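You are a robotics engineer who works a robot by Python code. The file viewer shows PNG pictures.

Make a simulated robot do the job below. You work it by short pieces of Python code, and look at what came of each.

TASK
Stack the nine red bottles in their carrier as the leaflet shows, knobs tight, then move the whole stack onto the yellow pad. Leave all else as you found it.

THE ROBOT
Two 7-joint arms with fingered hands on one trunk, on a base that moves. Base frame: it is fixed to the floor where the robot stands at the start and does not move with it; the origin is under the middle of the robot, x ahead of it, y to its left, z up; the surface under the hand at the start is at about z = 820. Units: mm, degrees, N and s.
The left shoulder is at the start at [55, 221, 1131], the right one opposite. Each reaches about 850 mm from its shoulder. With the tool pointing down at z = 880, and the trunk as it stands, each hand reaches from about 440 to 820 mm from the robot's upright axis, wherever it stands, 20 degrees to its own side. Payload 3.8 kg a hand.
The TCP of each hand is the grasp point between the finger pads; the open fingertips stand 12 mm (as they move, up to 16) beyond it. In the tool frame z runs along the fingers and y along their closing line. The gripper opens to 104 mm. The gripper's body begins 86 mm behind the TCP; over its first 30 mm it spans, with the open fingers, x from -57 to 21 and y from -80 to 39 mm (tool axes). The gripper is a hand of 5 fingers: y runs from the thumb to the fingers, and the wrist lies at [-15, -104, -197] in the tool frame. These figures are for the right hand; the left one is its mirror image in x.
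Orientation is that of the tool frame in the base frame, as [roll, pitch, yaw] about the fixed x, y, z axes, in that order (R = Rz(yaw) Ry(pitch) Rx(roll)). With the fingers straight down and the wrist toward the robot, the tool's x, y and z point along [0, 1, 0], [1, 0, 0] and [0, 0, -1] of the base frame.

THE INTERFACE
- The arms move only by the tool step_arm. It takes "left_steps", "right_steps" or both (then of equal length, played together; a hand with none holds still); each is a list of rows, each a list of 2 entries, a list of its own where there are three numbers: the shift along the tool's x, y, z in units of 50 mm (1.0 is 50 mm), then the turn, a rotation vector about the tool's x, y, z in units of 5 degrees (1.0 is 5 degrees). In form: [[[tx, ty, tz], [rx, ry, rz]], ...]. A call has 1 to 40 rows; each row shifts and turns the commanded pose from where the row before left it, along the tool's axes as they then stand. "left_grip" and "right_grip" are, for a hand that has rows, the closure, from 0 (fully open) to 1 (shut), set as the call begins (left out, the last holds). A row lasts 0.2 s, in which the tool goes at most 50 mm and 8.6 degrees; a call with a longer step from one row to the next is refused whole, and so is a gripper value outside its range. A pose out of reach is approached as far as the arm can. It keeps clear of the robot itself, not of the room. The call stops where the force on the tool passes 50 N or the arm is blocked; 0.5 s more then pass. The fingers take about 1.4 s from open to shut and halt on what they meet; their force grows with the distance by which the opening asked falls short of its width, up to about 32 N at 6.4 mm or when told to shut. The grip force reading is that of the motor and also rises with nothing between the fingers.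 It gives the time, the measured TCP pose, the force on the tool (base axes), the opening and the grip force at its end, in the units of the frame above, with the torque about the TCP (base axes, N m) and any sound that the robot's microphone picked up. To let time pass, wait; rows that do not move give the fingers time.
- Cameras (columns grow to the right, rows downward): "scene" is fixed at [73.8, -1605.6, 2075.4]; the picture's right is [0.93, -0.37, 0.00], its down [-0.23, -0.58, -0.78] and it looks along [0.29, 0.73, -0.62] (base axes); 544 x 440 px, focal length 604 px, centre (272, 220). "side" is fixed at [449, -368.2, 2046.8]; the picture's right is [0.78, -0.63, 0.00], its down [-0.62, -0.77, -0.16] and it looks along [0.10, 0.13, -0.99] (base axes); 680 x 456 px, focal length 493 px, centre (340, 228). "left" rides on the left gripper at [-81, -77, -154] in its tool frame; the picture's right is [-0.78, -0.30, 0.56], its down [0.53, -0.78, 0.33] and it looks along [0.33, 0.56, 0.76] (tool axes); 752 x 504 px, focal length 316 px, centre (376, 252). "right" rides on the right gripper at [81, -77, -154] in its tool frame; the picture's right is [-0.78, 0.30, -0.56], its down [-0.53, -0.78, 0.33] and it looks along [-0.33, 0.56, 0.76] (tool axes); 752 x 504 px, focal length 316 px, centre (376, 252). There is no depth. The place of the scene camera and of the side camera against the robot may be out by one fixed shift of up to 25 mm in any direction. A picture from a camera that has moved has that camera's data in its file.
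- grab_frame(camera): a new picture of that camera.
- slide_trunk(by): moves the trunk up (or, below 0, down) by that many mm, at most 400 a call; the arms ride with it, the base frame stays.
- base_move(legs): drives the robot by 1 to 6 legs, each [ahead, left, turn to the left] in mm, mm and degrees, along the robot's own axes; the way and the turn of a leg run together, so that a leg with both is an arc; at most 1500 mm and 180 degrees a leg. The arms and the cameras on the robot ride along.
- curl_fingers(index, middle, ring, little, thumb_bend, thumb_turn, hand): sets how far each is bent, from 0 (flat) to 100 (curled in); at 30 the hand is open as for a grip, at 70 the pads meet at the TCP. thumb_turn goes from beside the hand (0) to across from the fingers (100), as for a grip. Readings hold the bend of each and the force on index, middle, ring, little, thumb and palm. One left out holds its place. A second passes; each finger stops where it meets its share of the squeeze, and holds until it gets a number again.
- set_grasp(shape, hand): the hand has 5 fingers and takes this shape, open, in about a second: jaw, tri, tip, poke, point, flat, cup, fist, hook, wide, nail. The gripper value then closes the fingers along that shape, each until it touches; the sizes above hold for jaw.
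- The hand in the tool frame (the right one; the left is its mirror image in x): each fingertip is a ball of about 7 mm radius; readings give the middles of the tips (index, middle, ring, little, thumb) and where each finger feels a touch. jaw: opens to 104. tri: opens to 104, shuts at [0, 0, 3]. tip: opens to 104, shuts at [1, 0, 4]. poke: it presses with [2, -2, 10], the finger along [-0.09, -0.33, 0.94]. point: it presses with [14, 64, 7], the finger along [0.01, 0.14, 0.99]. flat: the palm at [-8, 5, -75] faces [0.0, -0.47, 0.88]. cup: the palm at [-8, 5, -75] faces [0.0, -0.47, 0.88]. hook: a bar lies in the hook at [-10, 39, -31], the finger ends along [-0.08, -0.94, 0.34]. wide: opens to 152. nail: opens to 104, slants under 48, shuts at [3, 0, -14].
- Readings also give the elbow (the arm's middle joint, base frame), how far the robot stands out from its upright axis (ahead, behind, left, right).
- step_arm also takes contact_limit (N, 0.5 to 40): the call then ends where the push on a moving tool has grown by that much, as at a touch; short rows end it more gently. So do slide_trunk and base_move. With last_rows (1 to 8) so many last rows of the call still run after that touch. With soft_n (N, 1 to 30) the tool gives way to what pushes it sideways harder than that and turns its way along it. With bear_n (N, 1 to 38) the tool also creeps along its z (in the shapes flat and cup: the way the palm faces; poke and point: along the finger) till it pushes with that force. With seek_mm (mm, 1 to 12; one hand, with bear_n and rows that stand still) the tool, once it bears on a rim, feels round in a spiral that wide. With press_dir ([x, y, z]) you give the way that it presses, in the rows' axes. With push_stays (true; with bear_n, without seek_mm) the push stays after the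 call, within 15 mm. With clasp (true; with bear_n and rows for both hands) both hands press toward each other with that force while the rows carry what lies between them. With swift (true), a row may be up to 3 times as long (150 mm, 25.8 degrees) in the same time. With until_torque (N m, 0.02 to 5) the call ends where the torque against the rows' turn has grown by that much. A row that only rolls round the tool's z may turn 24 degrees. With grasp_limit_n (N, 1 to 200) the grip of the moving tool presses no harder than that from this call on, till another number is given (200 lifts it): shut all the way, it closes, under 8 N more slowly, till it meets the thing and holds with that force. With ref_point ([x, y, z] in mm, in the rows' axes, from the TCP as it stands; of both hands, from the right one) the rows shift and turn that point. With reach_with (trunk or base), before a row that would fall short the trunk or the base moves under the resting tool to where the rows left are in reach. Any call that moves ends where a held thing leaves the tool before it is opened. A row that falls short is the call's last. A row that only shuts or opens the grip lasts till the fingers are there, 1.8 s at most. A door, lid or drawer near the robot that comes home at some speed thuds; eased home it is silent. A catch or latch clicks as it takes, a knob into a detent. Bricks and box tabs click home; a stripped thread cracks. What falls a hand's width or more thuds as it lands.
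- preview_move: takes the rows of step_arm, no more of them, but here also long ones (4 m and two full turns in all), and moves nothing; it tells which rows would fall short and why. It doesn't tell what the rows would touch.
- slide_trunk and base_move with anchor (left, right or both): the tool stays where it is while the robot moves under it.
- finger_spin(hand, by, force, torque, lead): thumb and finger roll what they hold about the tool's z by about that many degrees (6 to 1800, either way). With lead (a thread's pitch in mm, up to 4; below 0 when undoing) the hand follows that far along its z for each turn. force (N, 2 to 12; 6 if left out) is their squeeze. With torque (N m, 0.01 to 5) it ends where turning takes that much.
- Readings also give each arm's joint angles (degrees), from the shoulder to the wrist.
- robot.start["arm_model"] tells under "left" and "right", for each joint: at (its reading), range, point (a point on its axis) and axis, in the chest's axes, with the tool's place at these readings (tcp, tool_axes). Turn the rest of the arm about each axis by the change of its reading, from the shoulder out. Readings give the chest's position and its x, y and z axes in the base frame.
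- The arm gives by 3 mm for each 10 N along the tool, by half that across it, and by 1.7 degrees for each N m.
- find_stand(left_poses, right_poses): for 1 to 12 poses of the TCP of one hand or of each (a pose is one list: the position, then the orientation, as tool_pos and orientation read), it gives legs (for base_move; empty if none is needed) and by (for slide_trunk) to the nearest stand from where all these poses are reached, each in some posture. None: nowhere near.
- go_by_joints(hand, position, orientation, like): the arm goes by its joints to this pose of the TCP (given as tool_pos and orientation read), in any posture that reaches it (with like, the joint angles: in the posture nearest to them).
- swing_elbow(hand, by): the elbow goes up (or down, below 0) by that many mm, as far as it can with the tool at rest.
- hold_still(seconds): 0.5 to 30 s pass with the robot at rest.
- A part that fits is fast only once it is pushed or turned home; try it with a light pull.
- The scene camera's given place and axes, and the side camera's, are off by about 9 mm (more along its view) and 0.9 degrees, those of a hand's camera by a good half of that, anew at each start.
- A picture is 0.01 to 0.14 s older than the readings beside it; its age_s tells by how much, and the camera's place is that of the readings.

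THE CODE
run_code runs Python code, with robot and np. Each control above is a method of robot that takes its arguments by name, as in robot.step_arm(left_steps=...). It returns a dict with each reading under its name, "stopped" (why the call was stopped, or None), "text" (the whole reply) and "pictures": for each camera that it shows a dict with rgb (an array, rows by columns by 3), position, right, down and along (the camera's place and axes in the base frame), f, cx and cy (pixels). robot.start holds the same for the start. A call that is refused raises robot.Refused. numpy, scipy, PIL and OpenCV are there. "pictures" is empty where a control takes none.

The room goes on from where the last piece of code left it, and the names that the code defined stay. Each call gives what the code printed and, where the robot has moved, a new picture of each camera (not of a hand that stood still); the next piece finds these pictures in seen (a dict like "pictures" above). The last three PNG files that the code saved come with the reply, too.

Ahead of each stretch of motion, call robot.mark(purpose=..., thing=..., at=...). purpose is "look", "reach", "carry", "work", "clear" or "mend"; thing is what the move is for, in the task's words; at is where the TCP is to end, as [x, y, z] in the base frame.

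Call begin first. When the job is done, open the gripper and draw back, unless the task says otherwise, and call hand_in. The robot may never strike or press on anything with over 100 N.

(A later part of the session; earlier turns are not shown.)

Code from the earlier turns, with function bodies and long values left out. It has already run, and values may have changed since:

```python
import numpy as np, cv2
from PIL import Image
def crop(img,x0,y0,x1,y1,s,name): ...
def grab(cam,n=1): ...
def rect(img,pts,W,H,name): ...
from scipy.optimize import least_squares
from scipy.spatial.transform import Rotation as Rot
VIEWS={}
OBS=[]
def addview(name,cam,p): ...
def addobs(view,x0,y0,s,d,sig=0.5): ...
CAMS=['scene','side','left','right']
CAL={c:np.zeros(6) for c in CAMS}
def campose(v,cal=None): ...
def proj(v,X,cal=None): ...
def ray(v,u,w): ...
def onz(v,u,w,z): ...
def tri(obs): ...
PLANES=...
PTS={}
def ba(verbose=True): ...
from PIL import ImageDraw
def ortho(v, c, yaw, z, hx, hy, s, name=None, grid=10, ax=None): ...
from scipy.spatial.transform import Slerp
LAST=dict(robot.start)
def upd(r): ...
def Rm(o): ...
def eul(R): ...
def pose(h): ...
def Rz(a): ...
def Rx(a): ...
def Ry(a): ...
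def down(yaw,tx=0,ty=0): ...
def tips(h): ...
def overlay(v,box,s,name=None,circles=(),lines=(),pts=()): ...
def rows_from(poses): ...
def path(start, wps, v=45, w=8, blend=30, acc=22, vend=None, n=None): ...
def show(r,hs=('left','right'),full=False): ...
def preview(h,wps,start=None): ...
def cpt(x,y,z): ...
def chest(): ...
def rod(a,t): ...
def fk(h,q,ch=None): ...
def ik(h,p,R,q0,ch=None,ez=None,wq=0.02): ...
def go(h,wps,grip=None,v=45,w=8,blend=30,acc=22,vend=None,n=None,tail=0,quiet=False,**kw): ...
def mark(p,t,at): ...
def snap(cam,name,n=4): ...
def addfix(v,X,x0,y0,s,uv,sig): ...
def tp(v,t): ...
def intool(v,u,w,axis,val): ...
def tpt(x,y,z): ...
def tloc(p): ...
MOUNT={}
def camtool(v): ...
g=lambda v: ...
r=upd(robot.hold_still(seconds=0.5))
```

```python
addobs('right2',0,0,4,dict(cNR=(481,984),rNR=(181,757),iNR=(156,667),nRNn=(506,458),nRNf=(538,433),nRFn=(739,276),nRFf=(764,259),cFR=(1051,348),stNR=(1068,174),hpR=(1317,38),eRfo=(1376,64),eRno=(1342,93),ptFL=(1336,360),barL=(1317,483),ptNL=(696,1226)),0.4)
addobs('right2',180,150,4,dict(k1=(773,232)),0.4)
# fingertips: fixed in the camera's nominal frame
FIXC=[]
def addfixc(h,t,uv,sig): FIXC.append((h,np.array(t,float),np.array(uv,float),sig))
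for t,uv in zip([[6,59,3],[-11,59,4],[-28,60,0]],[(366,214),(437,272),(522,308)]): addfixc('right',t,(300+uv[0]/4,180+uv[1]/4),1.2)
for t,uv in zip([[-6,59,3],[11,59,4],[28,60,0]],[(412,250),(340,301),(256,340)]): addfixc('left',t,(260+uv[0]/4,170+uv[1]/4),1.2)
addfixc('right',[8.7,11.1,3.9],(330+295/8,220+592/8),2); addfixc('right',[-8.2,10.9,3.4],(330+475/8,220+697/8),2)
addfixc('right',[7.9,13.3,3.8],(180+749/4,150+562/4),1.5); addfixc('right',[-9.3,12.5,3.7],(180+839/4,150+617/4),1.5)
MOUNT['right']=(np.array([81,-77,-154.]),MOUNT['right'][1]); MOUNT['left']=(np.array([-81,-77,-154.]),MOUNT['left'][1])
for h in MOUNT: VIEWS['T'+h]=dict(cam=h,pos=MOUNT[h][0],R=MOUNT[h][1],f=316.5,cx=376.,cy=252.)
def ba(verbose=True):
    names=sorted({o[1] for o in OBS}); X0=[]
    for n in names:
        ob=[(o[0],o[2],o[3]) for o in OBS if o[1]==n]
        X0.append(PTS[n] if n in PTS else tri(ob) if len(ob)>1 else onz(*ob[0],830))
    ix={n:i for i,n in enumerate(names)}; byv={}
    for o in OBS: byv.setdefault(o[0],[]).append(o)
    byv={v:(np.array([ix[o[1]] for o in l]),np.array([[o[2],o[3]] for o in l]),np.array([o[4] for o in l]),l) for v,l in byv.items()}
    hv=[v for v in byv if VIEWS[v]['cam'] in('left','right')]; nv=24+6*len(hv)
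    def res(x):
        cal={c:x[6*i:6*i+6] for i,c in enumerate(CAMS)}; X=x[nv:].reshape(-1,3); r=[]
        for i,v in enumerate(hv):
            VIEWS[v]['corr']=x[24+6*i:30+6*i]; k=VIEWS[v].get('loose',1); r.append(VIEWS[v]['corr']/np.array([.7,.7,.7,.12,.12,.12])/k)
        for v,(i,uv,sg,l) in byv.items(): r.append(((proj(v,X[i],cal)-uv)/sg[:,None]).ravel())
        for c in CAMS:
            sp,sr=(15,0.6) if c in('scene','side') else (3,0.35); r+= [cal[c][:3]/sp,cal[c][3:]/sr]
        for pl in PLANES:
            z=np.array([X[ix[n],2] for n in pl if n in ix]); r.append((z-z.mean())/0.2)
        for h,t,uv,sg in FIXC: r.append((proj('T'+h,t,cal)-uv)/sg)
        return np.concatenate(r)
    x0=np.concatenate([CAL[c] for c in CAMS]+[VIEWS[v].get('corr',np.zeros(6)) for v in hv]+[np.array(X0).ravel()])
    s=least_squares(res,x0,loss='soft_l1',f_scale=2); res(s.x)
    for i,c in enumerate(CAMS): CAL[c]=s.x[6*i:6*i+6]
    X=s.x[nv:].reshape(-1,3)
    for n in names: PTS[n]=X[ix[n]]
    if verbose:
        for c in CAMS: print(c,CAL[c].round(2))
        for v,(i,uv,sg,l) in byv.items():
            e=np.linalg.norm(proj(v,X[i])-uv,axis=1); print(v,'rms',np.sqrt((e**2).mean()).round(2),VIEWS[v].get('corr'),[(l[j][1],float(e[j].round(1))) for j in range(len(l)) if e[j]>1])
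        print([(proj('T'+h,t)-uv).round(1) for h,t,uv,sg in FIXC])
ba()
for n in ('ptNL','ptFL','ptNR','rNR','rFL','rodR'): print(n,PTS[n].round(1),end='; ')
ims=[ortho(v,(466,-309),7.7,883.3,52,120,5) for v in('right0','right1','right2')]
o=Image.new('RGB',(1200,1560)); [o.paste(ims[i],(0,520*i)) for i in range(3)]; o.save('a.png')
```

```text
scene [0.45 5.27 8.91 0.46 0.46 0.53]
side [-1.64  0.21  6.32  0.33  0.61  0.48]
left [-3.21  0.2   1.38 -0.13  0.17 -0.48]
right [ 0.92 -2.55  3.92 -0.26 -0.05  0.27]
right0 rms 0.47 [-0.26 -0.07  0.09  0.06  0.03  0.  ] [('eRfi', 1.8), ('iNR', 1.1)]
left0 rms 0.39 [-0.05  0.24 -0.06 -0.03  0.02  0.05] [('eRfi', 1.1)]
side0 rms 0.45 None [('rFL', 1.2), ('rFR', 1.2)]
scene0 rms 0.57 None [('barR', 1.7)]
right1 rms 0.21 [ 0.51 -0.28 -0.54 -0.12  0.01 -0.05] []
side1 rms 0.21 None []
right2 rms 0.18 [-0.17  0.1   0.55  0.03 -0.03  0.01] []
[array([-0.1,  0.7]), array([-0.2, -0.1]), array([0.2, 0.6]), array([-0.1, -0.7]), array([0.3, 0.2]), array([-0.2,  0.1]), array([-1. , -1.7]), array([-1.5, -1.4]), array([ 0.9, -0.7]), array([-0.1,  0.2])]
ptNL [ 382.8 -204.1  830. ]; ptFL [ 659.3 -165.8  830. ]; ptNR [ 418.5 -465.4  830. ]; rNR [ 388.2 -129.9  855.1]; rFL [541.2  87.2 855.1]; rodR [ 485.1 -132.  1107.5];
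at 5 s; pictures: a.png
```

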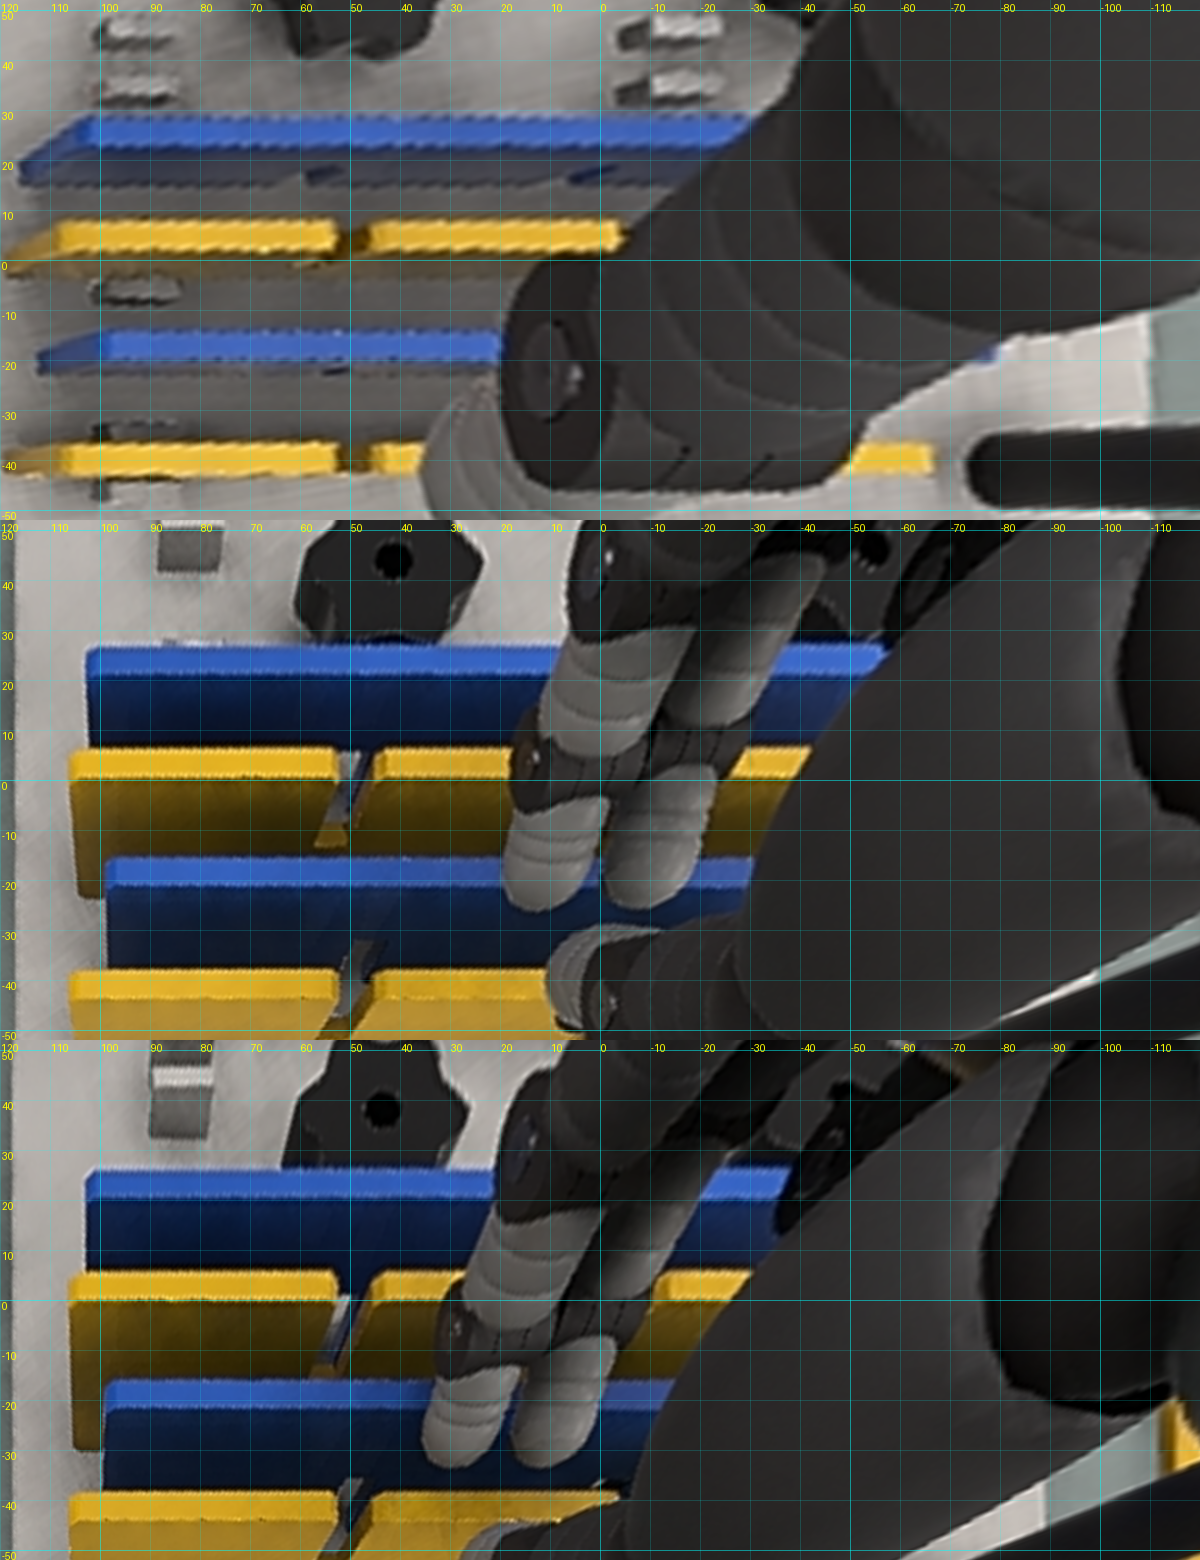

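```python
CMD={'left':(np.array([545.3,195.5,1112.8]),down(0)),'right':(tpt(-43.5,21,891)+[2.2,.5,.4],down(7.7,-5))}
def step(ps,grips={},tail=0,quiet=False,**kw):
    a={}
    for h in ps:
        a[h+'_steps']=rows_from(ps[h])+[[[0,0,0],[0,0,0]]]*tail
        if grips.get(h) is not None: a[h+'_grip']=float(grips[h])
    r=upd(robot.step_arm(**a,**kw))
    if not quiet: show(r,tuple(ps))
    for h in ps:
        e=pose(h)[0]-ps[h][-1][0]
        if not quiet: print('  err',e.round(1),np.degrees(Rot.from_matrix(pose(h)[1]@ps[h][-1][1].T).as_rotvec()).round(2),'rows',len(a[h+'_steps']))
        CMD[h]=ps[h][-1] if (r['stopped'] is None and not any(k in kw for k in('bear_n','soft_n'))) else pose(h)
    return r
def go(h,wps,grip=None,v=45,w=8,blend=30,acc=22,vend=None,n=None,tail=0,quiet=False,**kw):
    return step({h:path(CMD[h],wps,v,w,blend,acc,vend,n)},{h:grip},tail,quiet,**kw)
def grip(h,g,n=1,**kw): return step({h:[CMD[h]]*(n+1)},{h:g},**kw)
r=go('right',[(tpt(-41.5,21.7,879.5),down(7.7,-5))],grip=0.915,v=4,acc=3,tail=1)
print(np.array([tloc(t) for t in tips('right')[[0,1,4]]]))
snap('right','right5')
overlay('right5',(180,150,480,400),4,'a.png',circles=[(t,7) for t in tips('right')[[0,1,4]]],lines=[[tpt(x,108,880),tpt(x,-66,880)] for x in(-42.3,-36.3,-19.6,-13.6,2.8,8.8)],pts=[PTS[k] for k in PTS])
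```

```text
t 5.7 stopped: None
right [421.0, -293.4, 877.2] [175.1, -0.1, 97.7] F [-1.2, -0.1, 1.4] T [0.03, -0.01, 0.01] gap 7.5 ff [0.0, 0.9, 0.0, 0.0, 0.1, 0.0]
  > right_touch: [-, [-8.3, 25.4, 2.1], -, -, -]
  > right joints allow a turn about the tool's z of: [330.0, -20.0]
  err [-1.  -0.3 -2.3] [0.09 0.11 0.  ] rows 5
[[-30.48  30.89 873.93]
 [-31.03  12.9  873.25]
 [-54.28  20.89 874.08]]
at 6 s; pictures: scene, right, side, a.png
```

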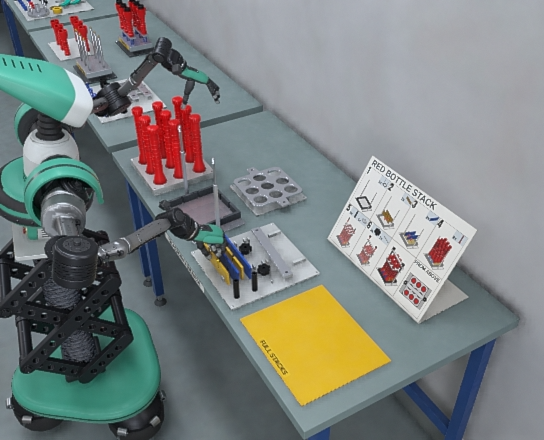

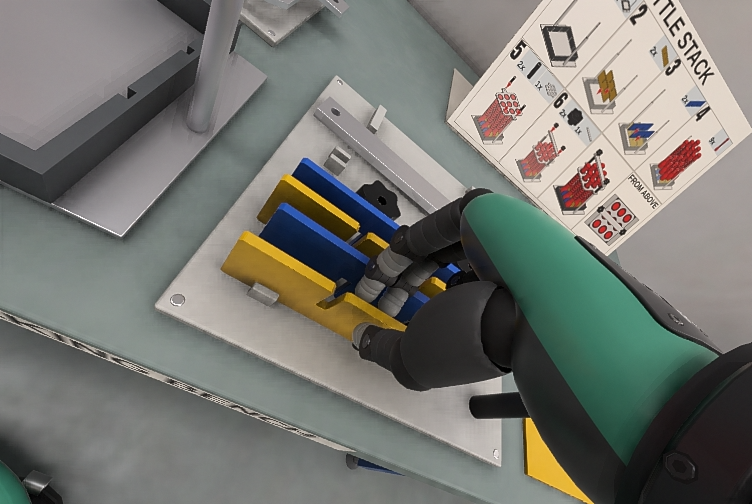

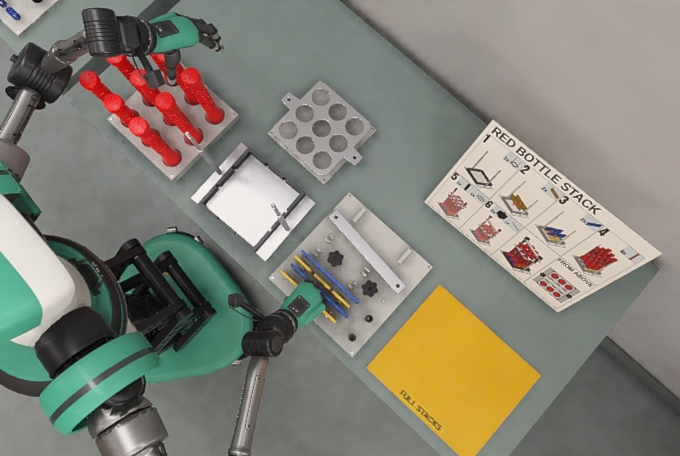

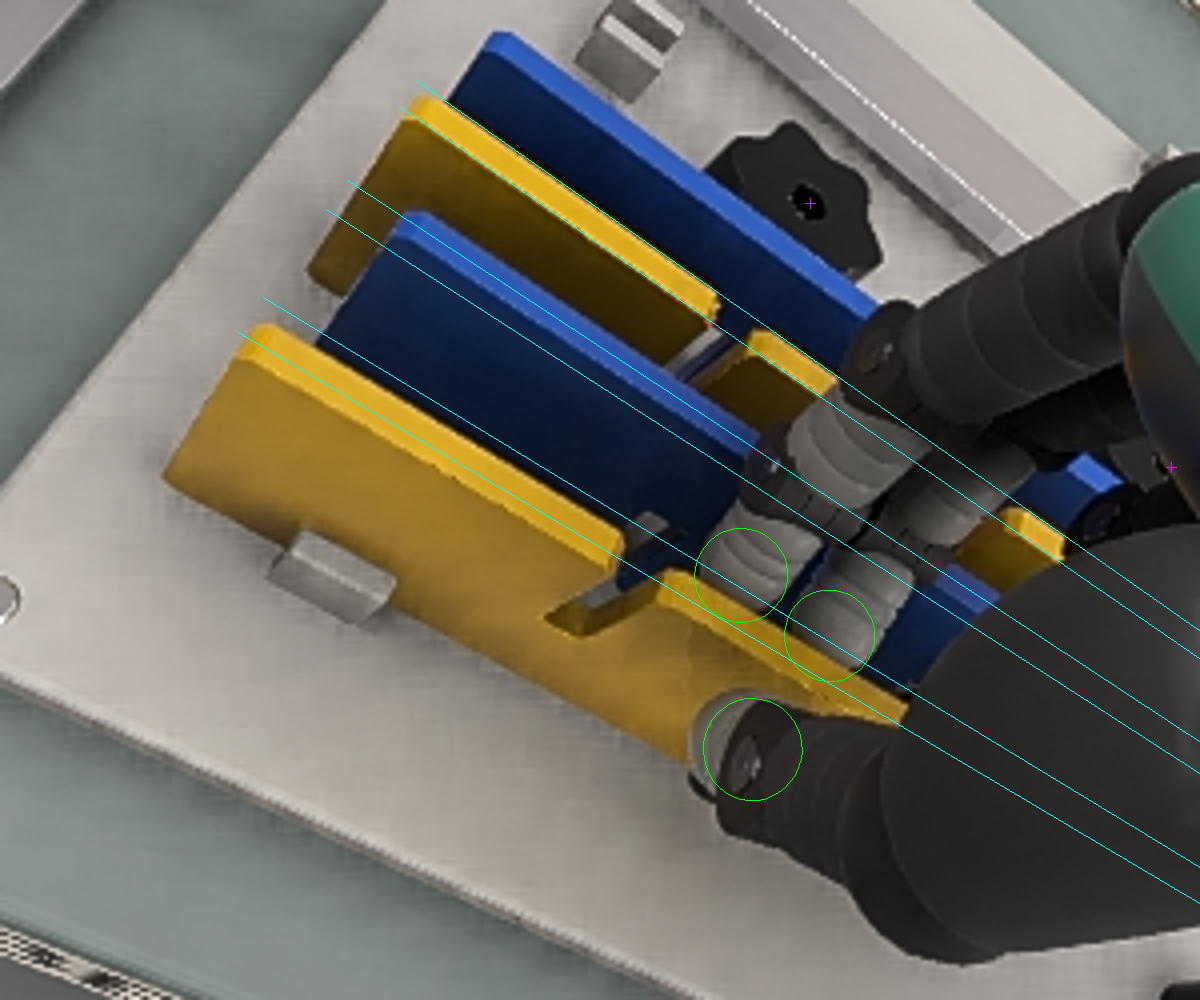

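```python
r=grip('right',1.0); print(r['right_fingertips'])
mark('carry','near yellow divider',[433,-29,880])
p0=CMD['right'][0]
ps=[CMD['right']]+[(p0+[0,0,z],CMD['right'][1]) for z in(1.5,3.5,6,10,16,26,40,55,62)]
r=step({'right':ps}); print(r['right_fingertips'])
snap('right','right6')
overlay('right6',(160,130,520,450),4,'a.png',circles=[(t,7) for t in tips('right')[[0,1,4]]],lines=[[tpt(x,108,880),tpt(x,-66,880)] for x in(-19.6,-13.6,2.8,8.8)],pts=[PTS[k] for k in PTS])
```

```text
t 7.0 stopped: None
right [421.1, -293.7, 877.1] [175.2, 0.0, 97.7] F [0.2, -0.5, 0.3] T [0.02, -0.01, -0.04] gap 0.0 ff [16.5, 15.6, 0.0, 0.0, 31.7, 0.0]
  > left_mean force: [0.04, -0.07, -0.01]
  > right_mean force: [0.08, 0.09, 0.51]
  > right_touch: [[9.1, 4.1, 3.7], [-8.9, 4.2, 3.5], -, -, [-0.1, -2.4, 2.4]]
  > right joints allow a turn about the tool's z of: [330.0, -20.0]
  err [-0.9 -0.6 -2.4] [-0.03  0.2   0.  ] rows 1
[[8.8, 7.4, 4.5], [-9.2, 8.4, 3.6], [-25.3, -6.8, -61.3], [-35.7, -7.5, -66.9], [0.4, -7.4, 2.4]]
t 9.3 stopped: None
right [421.2, -293.0, 940.7] [175.2, 0.0, 97.7] F [-0.2, -0.5, -0.9] T [0.01, 0.02, 0.03] gap 0.0 ff [15.7, 16.0, 0.0, 0.0, 31.8, 0.0]
  > right_touch: [[10.1, 3.4, 3.3], [-9.3, 4.1, 3.6], -, -, [-0.5, -1.9, 3.3]]
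  > right joints allow a turn about the tool's z of: [70.0, -20.0]
  err [-0.8  0.1 -0.8] [-0.03  0.2   0.  ] rows 9
[[10.2, 6.8, 4.0], [-8.1, 7.6, 4.4], [-24.4, -5.2, -64.8], [-37.8, -5.7, -69.3], [0.4, -7.4, 2.4]]
at 9 s; pictures: scene, right, side, a.png
```

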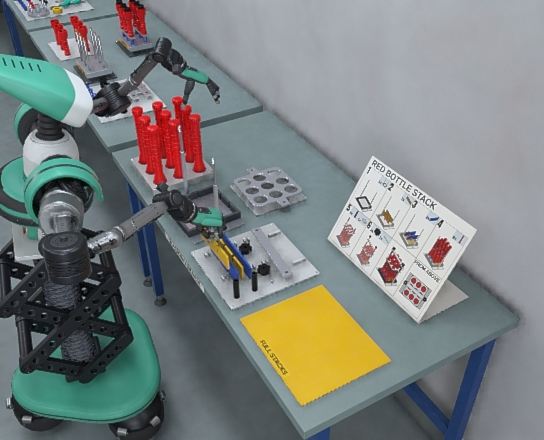

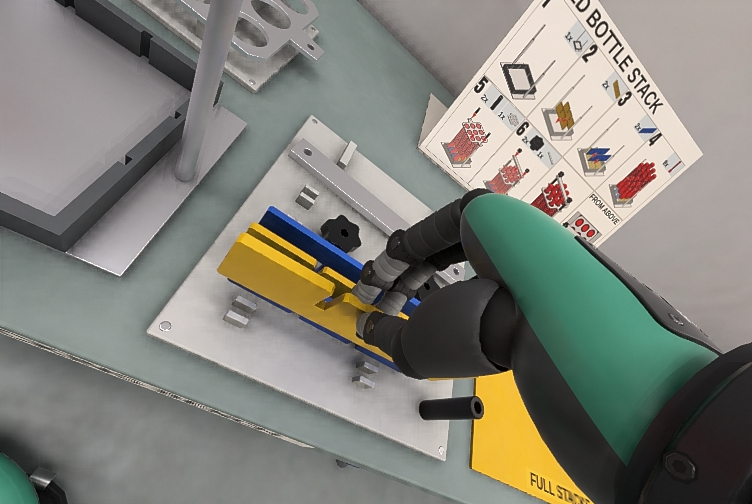

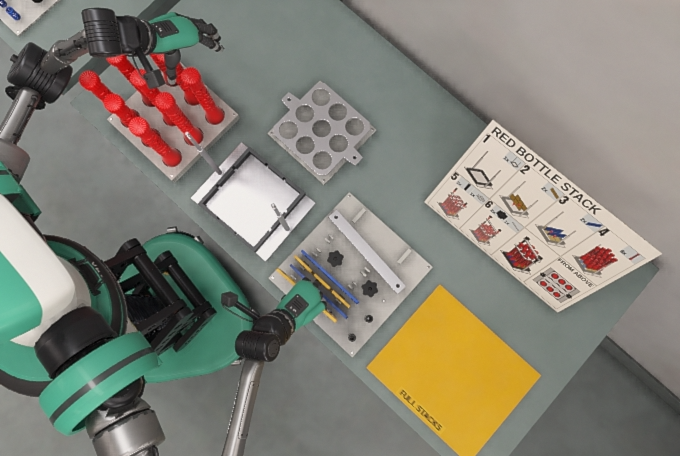

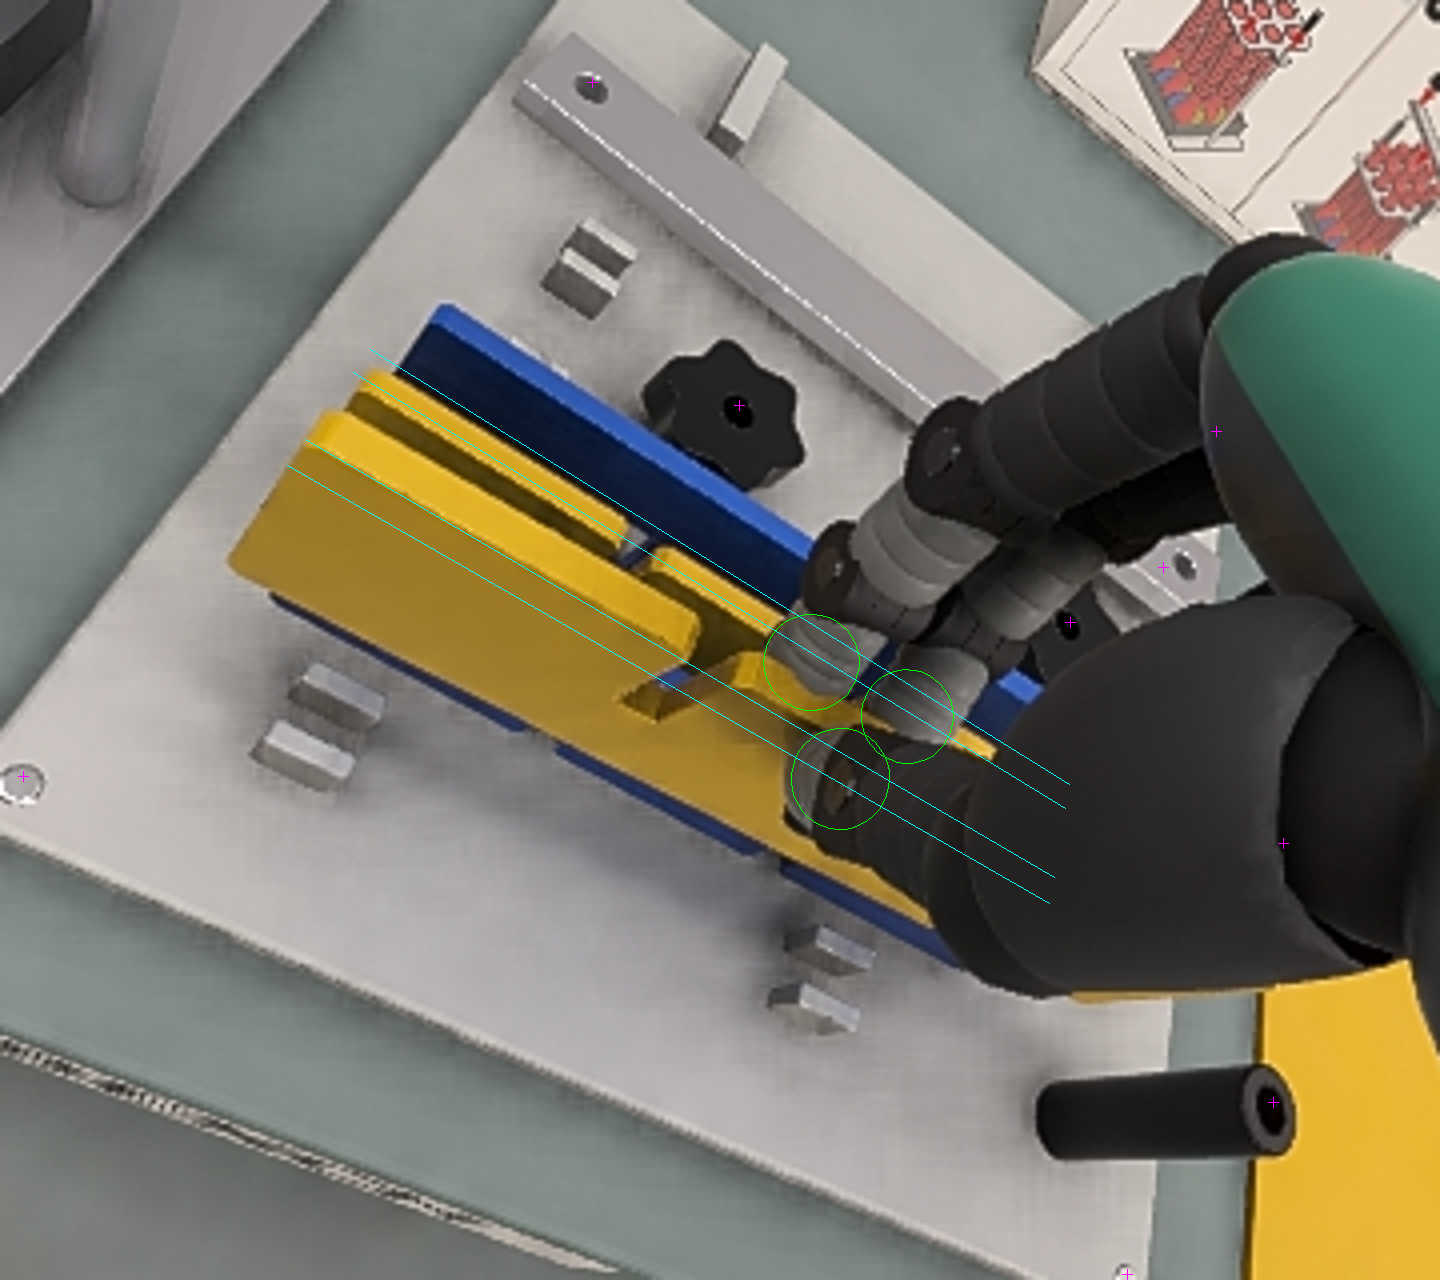

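```python
EY=Rz(7.7)@[0,1,0]
ims=[ortho(v,tpt(-42.3,65,0),0,855,33,50,12,ax=([0,0,1],EY),grid=5) for v in('right1','right2')]
o=Image.new('RGB',(1200,1584)); [o.paste(ims[i],(0,792*i)) for i in range(2)]; o.save('a.png')
CC=np.mean([PTS[k] for k in('cFL','cFR','cNL','cNR')],0)
d=(PTS['cFL']+PTS['cNL']-PTS['cFR']-PTS['cNR']); CY=np.degrees(np.arctan2(-d[0],d[1])); print(CC,CY)
def cloc(p): return Rz(-CY)@(np.array(p)-[CC[0],CC[1],0])
for k in PTS:
    if k[0] in 'cin' or k in('rFL','rFR','rNR','rodL','rodR','shL','shR'): print(k,cloc(PTS[k]).round(1),end='; ')
```

```text
[464.54 -21.48 829.46] 10.570447579713473
cFL [ 95.3 124.4 829.4]; cFR [  94.8 -124.1  829.5]; cNL [-95.3 124.2 829.5]; cNR [ -94.8 -124.4  829.4]; iFL [ 86.4  84.  855.1]; rFL [ 95.4  92.8 855.1]; rFR [ 95.3 -92.2 855.1]; rodL [  -0.9  112.2 1107.5]; rodR [  -0.  -112.4 1107.5]; shL [  -0.2  112.3 1011.8]; shR [   0.  -112.7 1011.7]; iNR [-86.2 -83.8 855. ]; nRFf [ 34.  -88.3 855.1]; nRFn [ 27.  -88.2 855.1]; nRNf [-26.  -88.5 855.1]; nRNn [-32.9 -88.6 855.1]; rNR [-94.9 -92.6 855.1];
at 9 s; pictures: a.png
```

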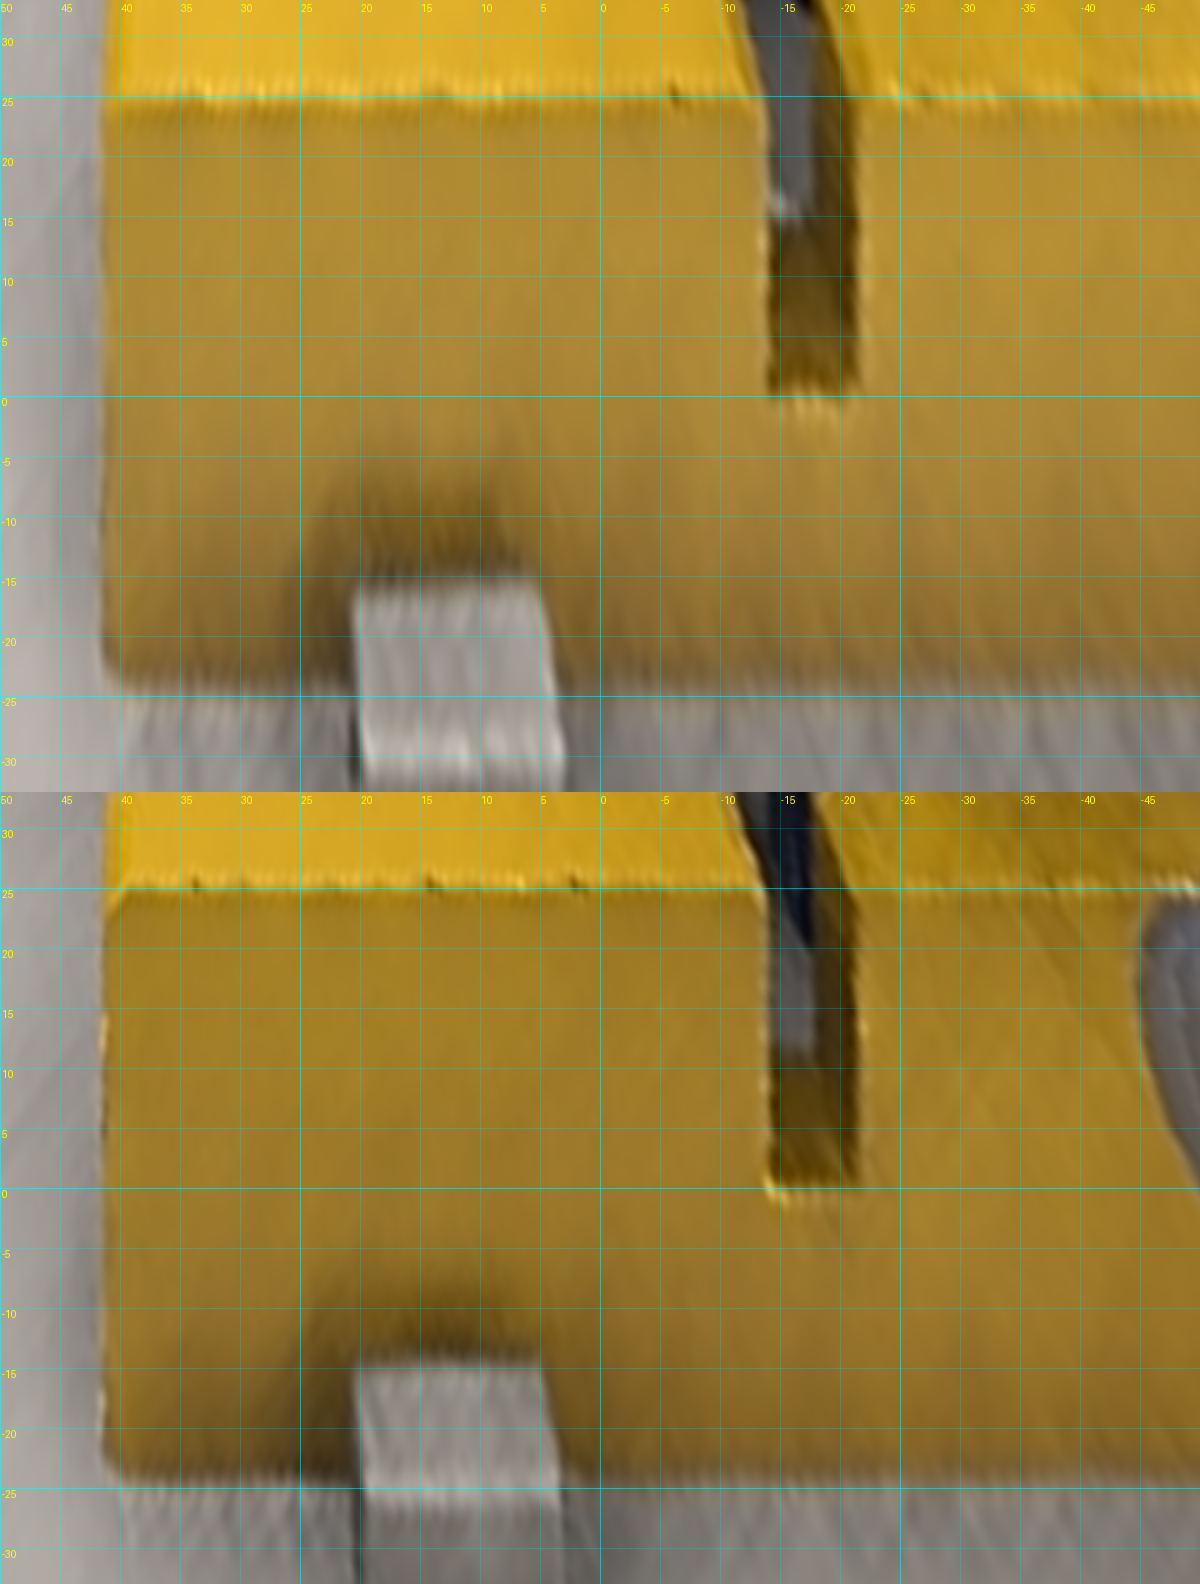

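```python
from scipy.ndimage import map_coordinates, gaussian_filter1d
def extr(poly,axis,a,b,vert=True,sides=(0,1)):
    # polygon in the two other axes, extruded along axis from a to b
    o=[i for i in range(3) if i!=axis]; E=[]
    def P(p,t): q=np.zeros(3); q[o]=p; q[axis]=t; return q
    for i in range(len(poly)):
        p,q=poly[i],poly[(i+1)%len(poly)]
        for s in sides: E.append((P(p,(a,b)[s]),P(q,(a,b)[s])))
        if vert: E.append((P(p,a),P(p,b)))
    return E
def circ(c,r,n=24,a0=0,a1=360):
    t=np.radians(np.linspace(a0,a1,n+1)); P=np.array(c)+r*np.stack([np.cos(t),np.sin(t),0*t],1); return list(zip(P[:-1],P[1:]))
def divider(L,sx,up):
    # frame: x along, y across, z up, origin in the middle of the bottom
    h=L/2;c=1.8;w=3.7
    top=[(-h,c),(-h,50-c),(-h+c,50)]
    for s in(-sx,sx): top+=[(s-w-1.2,50),(s-w,48.8),(s-w,25),(s+w,25),(s+w,48.8),(s+w+1.2,50)]
    poly=top+[(h-c,50),(h,50-c),(h,c),(h-c,0),(-h+c,0)]
    B=[([-h,-3,0],[h,3,25]),([-h,-3,25],[-sx-w,3,50]),([-sx+w,-3,25],[sx-w,3,50]),([sx+w,-3,25],[h,3,50])]
    if not up: poly=[(a,50-b) for a,b in poly]; B=[([a[0],a[1],50-b[2]],[b[0],b[1],50-a[2]]) for a,b in B]
    E=extr(poly,1,-3,3,vert=False)+[(np.array([a,-3,b]),np.array([a,3,b])) for a,b in poly if b==25]
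    return dict(E=E,B=B)
YEL=divider(175.6,29,True); BLU=divider(181.5,30,False)
def carrier():
    ox,oy,ix,iy,nd,w,H=95.3,92.6,86.6,84,4.5,3.5,25.6
    inner=[(ix,iy)]
    for s in(29,-29): inner+=[(ix,s+w),(ix+nd,s+w),(ix+nd,s-w),(ix,s-w)]
    inner+=[(ix,-iy)]
    for s in(30,-30): inner+=[(s+w,-iy),(s+w,-iy-nd),(s-w,-iy-nd),(s-w,-iy)]
    inner+=[(-a,-b) for a,b in inner]
    E=extr(inner,2,0,H,vert=False)+extr([(ox,oy),(ox,-oy),(-ox,-oy),(-ox,oy)],2,0,H,vert=False,sides=(1,))+extr([(ox,124.3),(ox,-124.3),(-ox,-124.3),(-ox,124.3)],2,0,0,vert=False,sides=(0,))
    E=E[:-4]+[E[-3],E[-1]]+[(np.array([-ox,s*oy,0]),np.array([ox,s*oy,0])) for s in(1,-1)]
    B=[]
    for s in(1,-1):
        B+=[([s*(ix+nd),-oy,0],[s*ox,oy,H]),([-ox,s*(iy+nd),0],[ox,s*oy,H]),([-7,s*105.5,0],[7,s*119.5,183]),([-5,s*107.5,0],[5,s*117.5,279])]
        for a,b in((-oy,-29-w),(-29+w,29-w),(29+w,oy)): B.append(([s*ix,a,0],[s*ox,b,H]))
        for a,b in((-ox,-30-w),(-30+w,30-w),(30+w,ox)): B.append(([a,s*iy,0],[b,s*oy,H]))
    return dict(E=E,B=B)
CAR=carrier()
def hidden(X,cam,bodies):
    hid=np.zeros(len(X),bool)
    for M,(p,R) in bodies:
        a=(X-p)@R; b=(cam-p)@R; d=b-a; d[np.abs(d)<1e-9]=1e-9
        for lo,hi in M['B']:
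            l=np.minimum(lo,hi)+.12; h=np.maximum(lo,hi)-.12
            t1=(l-a)/d; t2=(h-a)/d; tn=np.minimum(t1,t2).max(1); tf=np.maximum(t1,t2).min(1)
            hid|=(tn<tf)&(tf>0)&(tn<1)
    return hid
def samples(M,sp):
    P=[];D=[]
    for a,b in M['E']:
        L=np.linalg.norm(b-a)
        if L<M.get('minL',3.9): continue
        n=max(1,int(L/sp))
        for u in (np.arange(n)+.5)/n: P.append(a+(b-a)*u); D.append((b-a)/L)
    return np.array(P),np.array(D)
def findedges(v,X,D,rad,thr=6):
    uv=proj(v,X); t=proj(v,X+D*.5)-uv; t/=np.linalg.norm(t,axis=1)[:,None]+1e-9; n=np.stack([-t[:,1],t[:,0]],1)
    s=np.arange(-rad-2,rad+2.01,.25); img=VIEWS[v]['rgb'].astype(np.float32); prof=0
    for k in(-1,0,1):
        q=uv[:,None]+n[:,None]*s[None,:,None]+t[:,None]*k*.8-.5
        prof=prof+np.stack([map_coordinates(img[...,c],[q[...,1],q[...,0]],order=1,mode='nearest') for c in range(3)],-1)/3
    g=np.linalg.norm(gaussian_filter1d(prof,2.2,axis=1,order=1),axis=2)*4/1.732
    lm=np.zeros_like(g,bool); lm[:,1:-1]=(g[:,1:-1]>=g[:,:-2])&(g[:,1:-1]>=g[:,2:]); lm&=(np.abs(s)<=rad)
    sc=np.where(lm,g*np.exp(-.5*(s/(rad*.7))**2),0); i=sc.argmax(1).clip(1,len(s)-2); k=np.arange(len(X))
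    a,b,c=g[k,i-1],g[k,i],g[k,i+1]; off=s[i]+.25*np.clip(.5*(a-c)/(a-2*b+c-1e-9),-1,1)
    return uv+n*off[:,None],n,(b>thr)&(sc.max(1)>0)
def inmask(v,uv):
    H,W=VIEWS[v]['rgb'].shape[:2]; ok=(uv[:,0]>4)&(uv[:,0]<W-4)&(uv[:,1]>4)&(uv[:,1]<H-4)
    for poly in VIEWS[v].get('mask',[]):
        P=np.array(poly,np.float32); ok&=np.array([cv2.pointPolygonTest(P,(float(a),float(b)),False)<0 for a,b in uv])
    return ok
def pert(pr,x): return pr[0]+x[:3],Rot.from_rotvec(np.radians(x[3:])).as_matrix()@pr[1]
def efit(M,pr,views,sig,occ=(),rads=(5,3,2,1.5),sp=2.5,extra=None,pf=pert,verbose=True):
    P,D=samples(M,sp); x=np.zeros(len(sig)); sig=np.array(sig,float)
    for rad in rads:
        p,R=pf(pr,x); X=p+P@R.T; data=[]
        for v in views:
            cp,cR,_=campose(v)
            ok=((X-cp)@cR[:,2]>20)&inmask(v,proj(v,X))&~hidden(X,cp,[(M,(p,R))]+list(occ))
            idx=np.where(ok)[0]
            if len(idx)==0: continue
            e,n,good=findedges(v,X[idx],D[idx]@R.T,rad); data.append((v,idx[good],e[good],n[good]))
        def res(x):
            p,R=pf(pr,x); r=[((proj(v,p+P[i]@R.T)-e)*n).sum(1)/.6 for v,i,e,n in data]+[x/sig]
            if extra: r.append(np.atleast_1d(extra(p,R)))
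            return np.concatenate(r)
        nd=sum(len(d[1]) for d in data)
        def loss(z):
            o=np.stack([z,np.ones_like(z),np.zeros_like(z)]); k=(rad/1.5)**2; y=z[:nd]/k
            o[0,:nd]=k*np.log1p(y); o[1,:nd]=1/(1+y); o[2,:nd]=-1/(1+y)**2/k; return o
        s=least_squares(res,x,loss=loss,x_scale=np.minimum(sig,1)); x=s.x
    global EF; EF=data
    if verbose:
        print('fit',x.round(2),'n',nd,'med px',np.median(np.abs(s.fun[:nd])*.6).round(2),'sd',np.sqrt(np.diag(np.linalg.pinv(s.jac.T@s.jac))).round(2))
    return pf(pr,x)
def wire(v,bodies,box,s,name,dots=True,pts=()):
    im=overlay(v,box,s,pts=pts); d=ImageDraw.Draw(im); cp,cR,_=campose(v)
    for M,(p,R) in bodies:
        P,_=samples(dict(M,minL=0),1.5); X=p+P@R.T; X=X[(X-cp)@cR[:,2]>20]; X=X[inmask(v,proj(v,X))&~hidden(X,cp,bodies)]
        for a,b in proj(v,X): d.rectangle([(a-box[0])*s-.5,(b-box[1])*s-.5,(a-box[0])*s+.5,(b-box[1])*s+.5],fill=(255,0,255))
    im.save(name); return im
RMASK=[(352,290),(356,262),(385,228),(470,183),(530,195),(752,340),(752,504),(620,504),(515,385),(410,385),(352,345)]
VIEWS['right6']['mask']=[RMASK]
HT=np.array([[1,0,0],[0,-1,0],[0,0,-1.]])
def toolof(v):
    V=VIEWS[v]; p,R=camtool(v)
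    if 'corr' in V:
        Q=Rot.from_rotvec(np.radians(V['corr'][3:])).as_matrix(); return V['pos']+V['corr'][:3]+Q@(p-V['pos']),Q@R
    return p,R
def compose(a,b): return a[0]+a[1]@b[0],a[1]@b[1]
def inv(a): return -a[1].T@a[0],a[1].T
def toolview(v):
    h=VIEWS[v]['cam']; VIEWS['t_'+v]=dict(VIEWS['T'+h],rgb=VIEWS[v]['rgb'],mask=VIEWS[v].get('mask',[])); return 't_'+v
def plane_con(yc,s=0.3): return lambda p,R:[(R[:,1]@(np.array([0,yc,3.5])-p))/s]
G=efit(YEL,(np.array([-3.2,0.8,50.]),HT),[toolview('right6')],[3,3,3,4,2,2],extra=plane_con(0.8))
print(G[0],eul(G[1]@HT))
wire('t_right6',[(YEL,G)],(200,210,480,400),5,'a.png')
```

```text
fit [ 0.98 -2.31 -2.24  1.76  1.17 -1.61] n 149 med px 0.13 sd [0.12 0.14 0.39 0.11 0.22 0.14]
[-2.22 -1.51 47.76] [ 1.74  1.19 -1.59]
at 9 s; pictures: a.png
```

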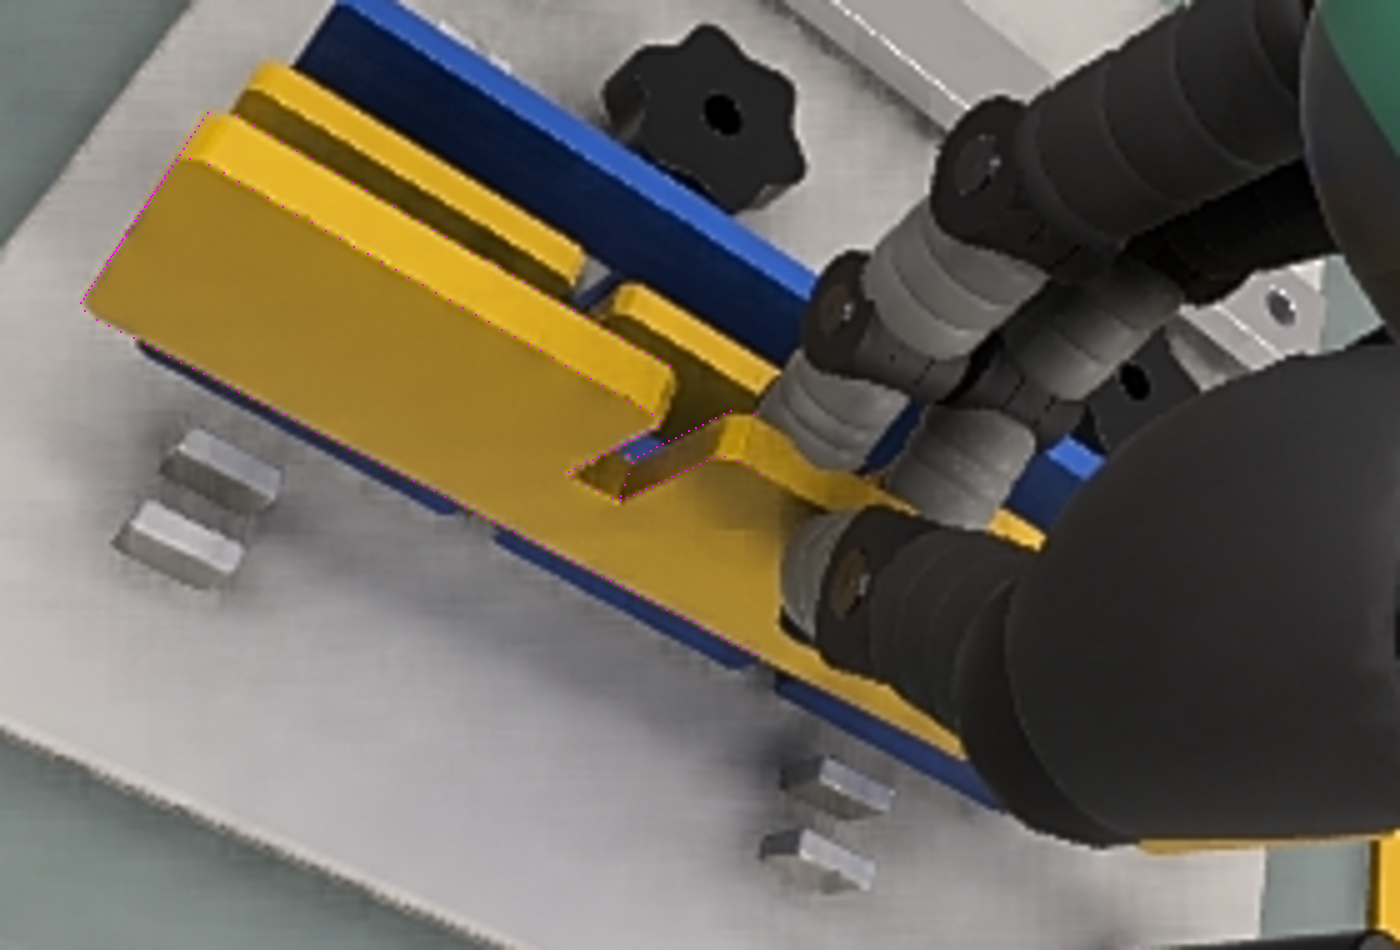

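```python
HS=np.array([[0,8,3,16],[0,25,-10,18],[0,32,-35,19],[10,28,-70,14],[-15,28,-70,14],[-42,25,-70,16],[-35,15,-40,22],[-15,-10,-95,42],[5,-35,-50,22],[0,-20,-15,12],[-15,-55,-135,45],[-15,-80,-165,45],[-15,-104,-197,50],[81,-77,-154,28],[45,-80,-165,15]],float)
def segd(P,a,b):
    t=np.clip((P-a)@(b-a)/((b-a)@(b-a)),0,1); return np.linalg.norm(P-a-t[:,None]*(b-a),axis=1)
def obstacles():
    return [('rodL',cpt(0,112.5,830),cpt(0,112.5,1108),7),('rodR',cpt(0,-112.5,830),cpt(0,-112.5,1108),7)]+OBST
OBST=[]
def clearance(h,ps,extra=None,arm=True,q0=None):
    S=HS.copy()
    if h=='left': S[:,0]*=-1
    if extra is not None: S=np.vstack([S,extra])
    best={}; q=np.array(LAST[h+'_joint angles']) if q0 is None else q0
    dense=[]
    for a,b in zip(ps[:-1],ps[1:]):
        sl=Slerp([0,1],Rot.from_matrix([a[1],b[1]]))
        dense+=[(a[0]+(b[0]-a[0])*u,sl(u).as_matrix()) for u in(1/3,2/3,1)]
    for k,(p,R) in enumerate(dense):
        P=p+S[:,:3]@R.T; rr=S[:,3]
        if arm and k%3==2:
            q,e=ik(h,p,R,q); J=fk(h,q)[2]; F=np.array([J[5]+(J[3]-J[5])*u for u in np.linspace(0,1,10)]); P=np.vstack([P,F]); rr=np.concatenate([rr,[36]*10])
            if e>1: best['ik']=(round(e,1),k//3,q.round(0))
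        for n,a,b,r in obstacles():
            d=segd(P,a,b)-rr-r; i=d.argmin()
            if n not in best or d[i]<best[n][0]: best[n]=(round(float(d[i])),k//3,int(i))
    return {k:v for k,v in best.items() if k=='ik' or v[0]<60}
def partspheres(G,L):
    return np.array([list(G[0]+G[1]@[x,0,z])+[6] for x in np.linspace(-L/2+4,L/2-4,16) for z in(4,46)])
def tcp_for(G,p,yaw): return compose((np.array(p,float),Rz(yaw)),inv(G))
T=tcp_for(G,cpt(30,0,855.1+7),CY+90); print(cloc(T[0]),eul(T[1]))
wps=[(cpt(-72,-150,938),T[1]),(cpt(-70,-20,930),T[1]),(cpt(0,2,918),T[1]),T]
ps=path(CMD['right'],wps,v=40,blend=35,acc=15)
cl=clearance('right',ps,partspheres(G,176)); print(cl)
print(robot.preview_move(right_steps=rows_from(ps))['text'])
```

```text
[ 30.13   3.17 909.83] [178.23   1.14  98.94]
{'rodL': (18, 9, 45), 'rodR': (13, 8, 16)}
every row is in reach
right fingertips at the last pose, as now bent (base frame): [[498.0, -1.0, 906.0], [502.0, -19.0, 907.0], [490.0, -37.0, 976.0], [490.0, -49.0, 981.0], [486.0, -13.0, 907.0]]
at 9 s; pictures: scene, side
```

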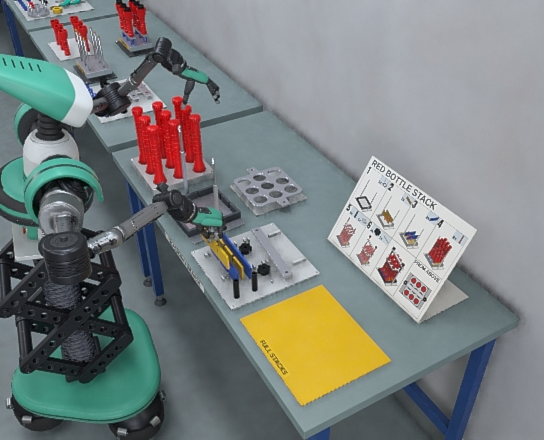

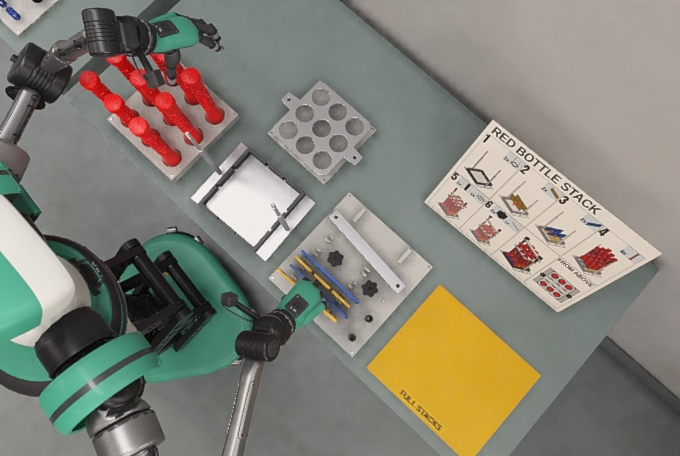

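```python
wps=[(cpt(-73,-150,938),T[1]),(cpt(-72,2,930),T[1]),(cpt(-5,4,918),T[1]),T]
ps=path(CMD['right'],wps,v=32,blend=35,acc=12); print(clearance('right',ps,partspheres(G,176)))
mark('carry','yellow divider, into the far notches',T[0]-[0,0,32])
r=step({'right':ps},tail=1); print(r['right_joint angles'],r['right_elbow'])
snap('right','right7'); snap('side','side7'); snap('left','left7')
VIEWS['right7']['mask']=[RMASK]
CP=(np.array([CC[0],CC[1],829.5]),Rz(CY))
wire('right7',[(CAR,CP),(YEL,compose(toolof('right7'),G))],(100,80,560,460),3,'a.png')
```

```text
{'rodL': (15, 11, 45), 'rodR': (16, 5, 2)}
t 12.8 stopped: None
right [493.5, -12.5, 910.3] [178.4, 1.0, 98.8] F [0.3, -0.4, -0.8] T [0.01, -0.01, 0.0] gap 0.0 ff [15.6, 15.1, 0.0, 0.0, 30.9, 0.0]
  > right_touch: [[9.0, 4.7, 4.3], [-9.1, 4.3, 4.6], -, -, [0.1, -1.3, 2.6]]
  > right joints allow a turn about the tool's z of: [310.0, -50.0]
  err [-0.1  0.3  0.5] [ 0.12  0.19 -0.14] rows 15
[76.1, 31.9, -71.9, 116.6, -141.8, 89.6, -113.6] [301.2, -352.9, 1038.4]
at 13 s; pictures: scene, right, side, a.png
```

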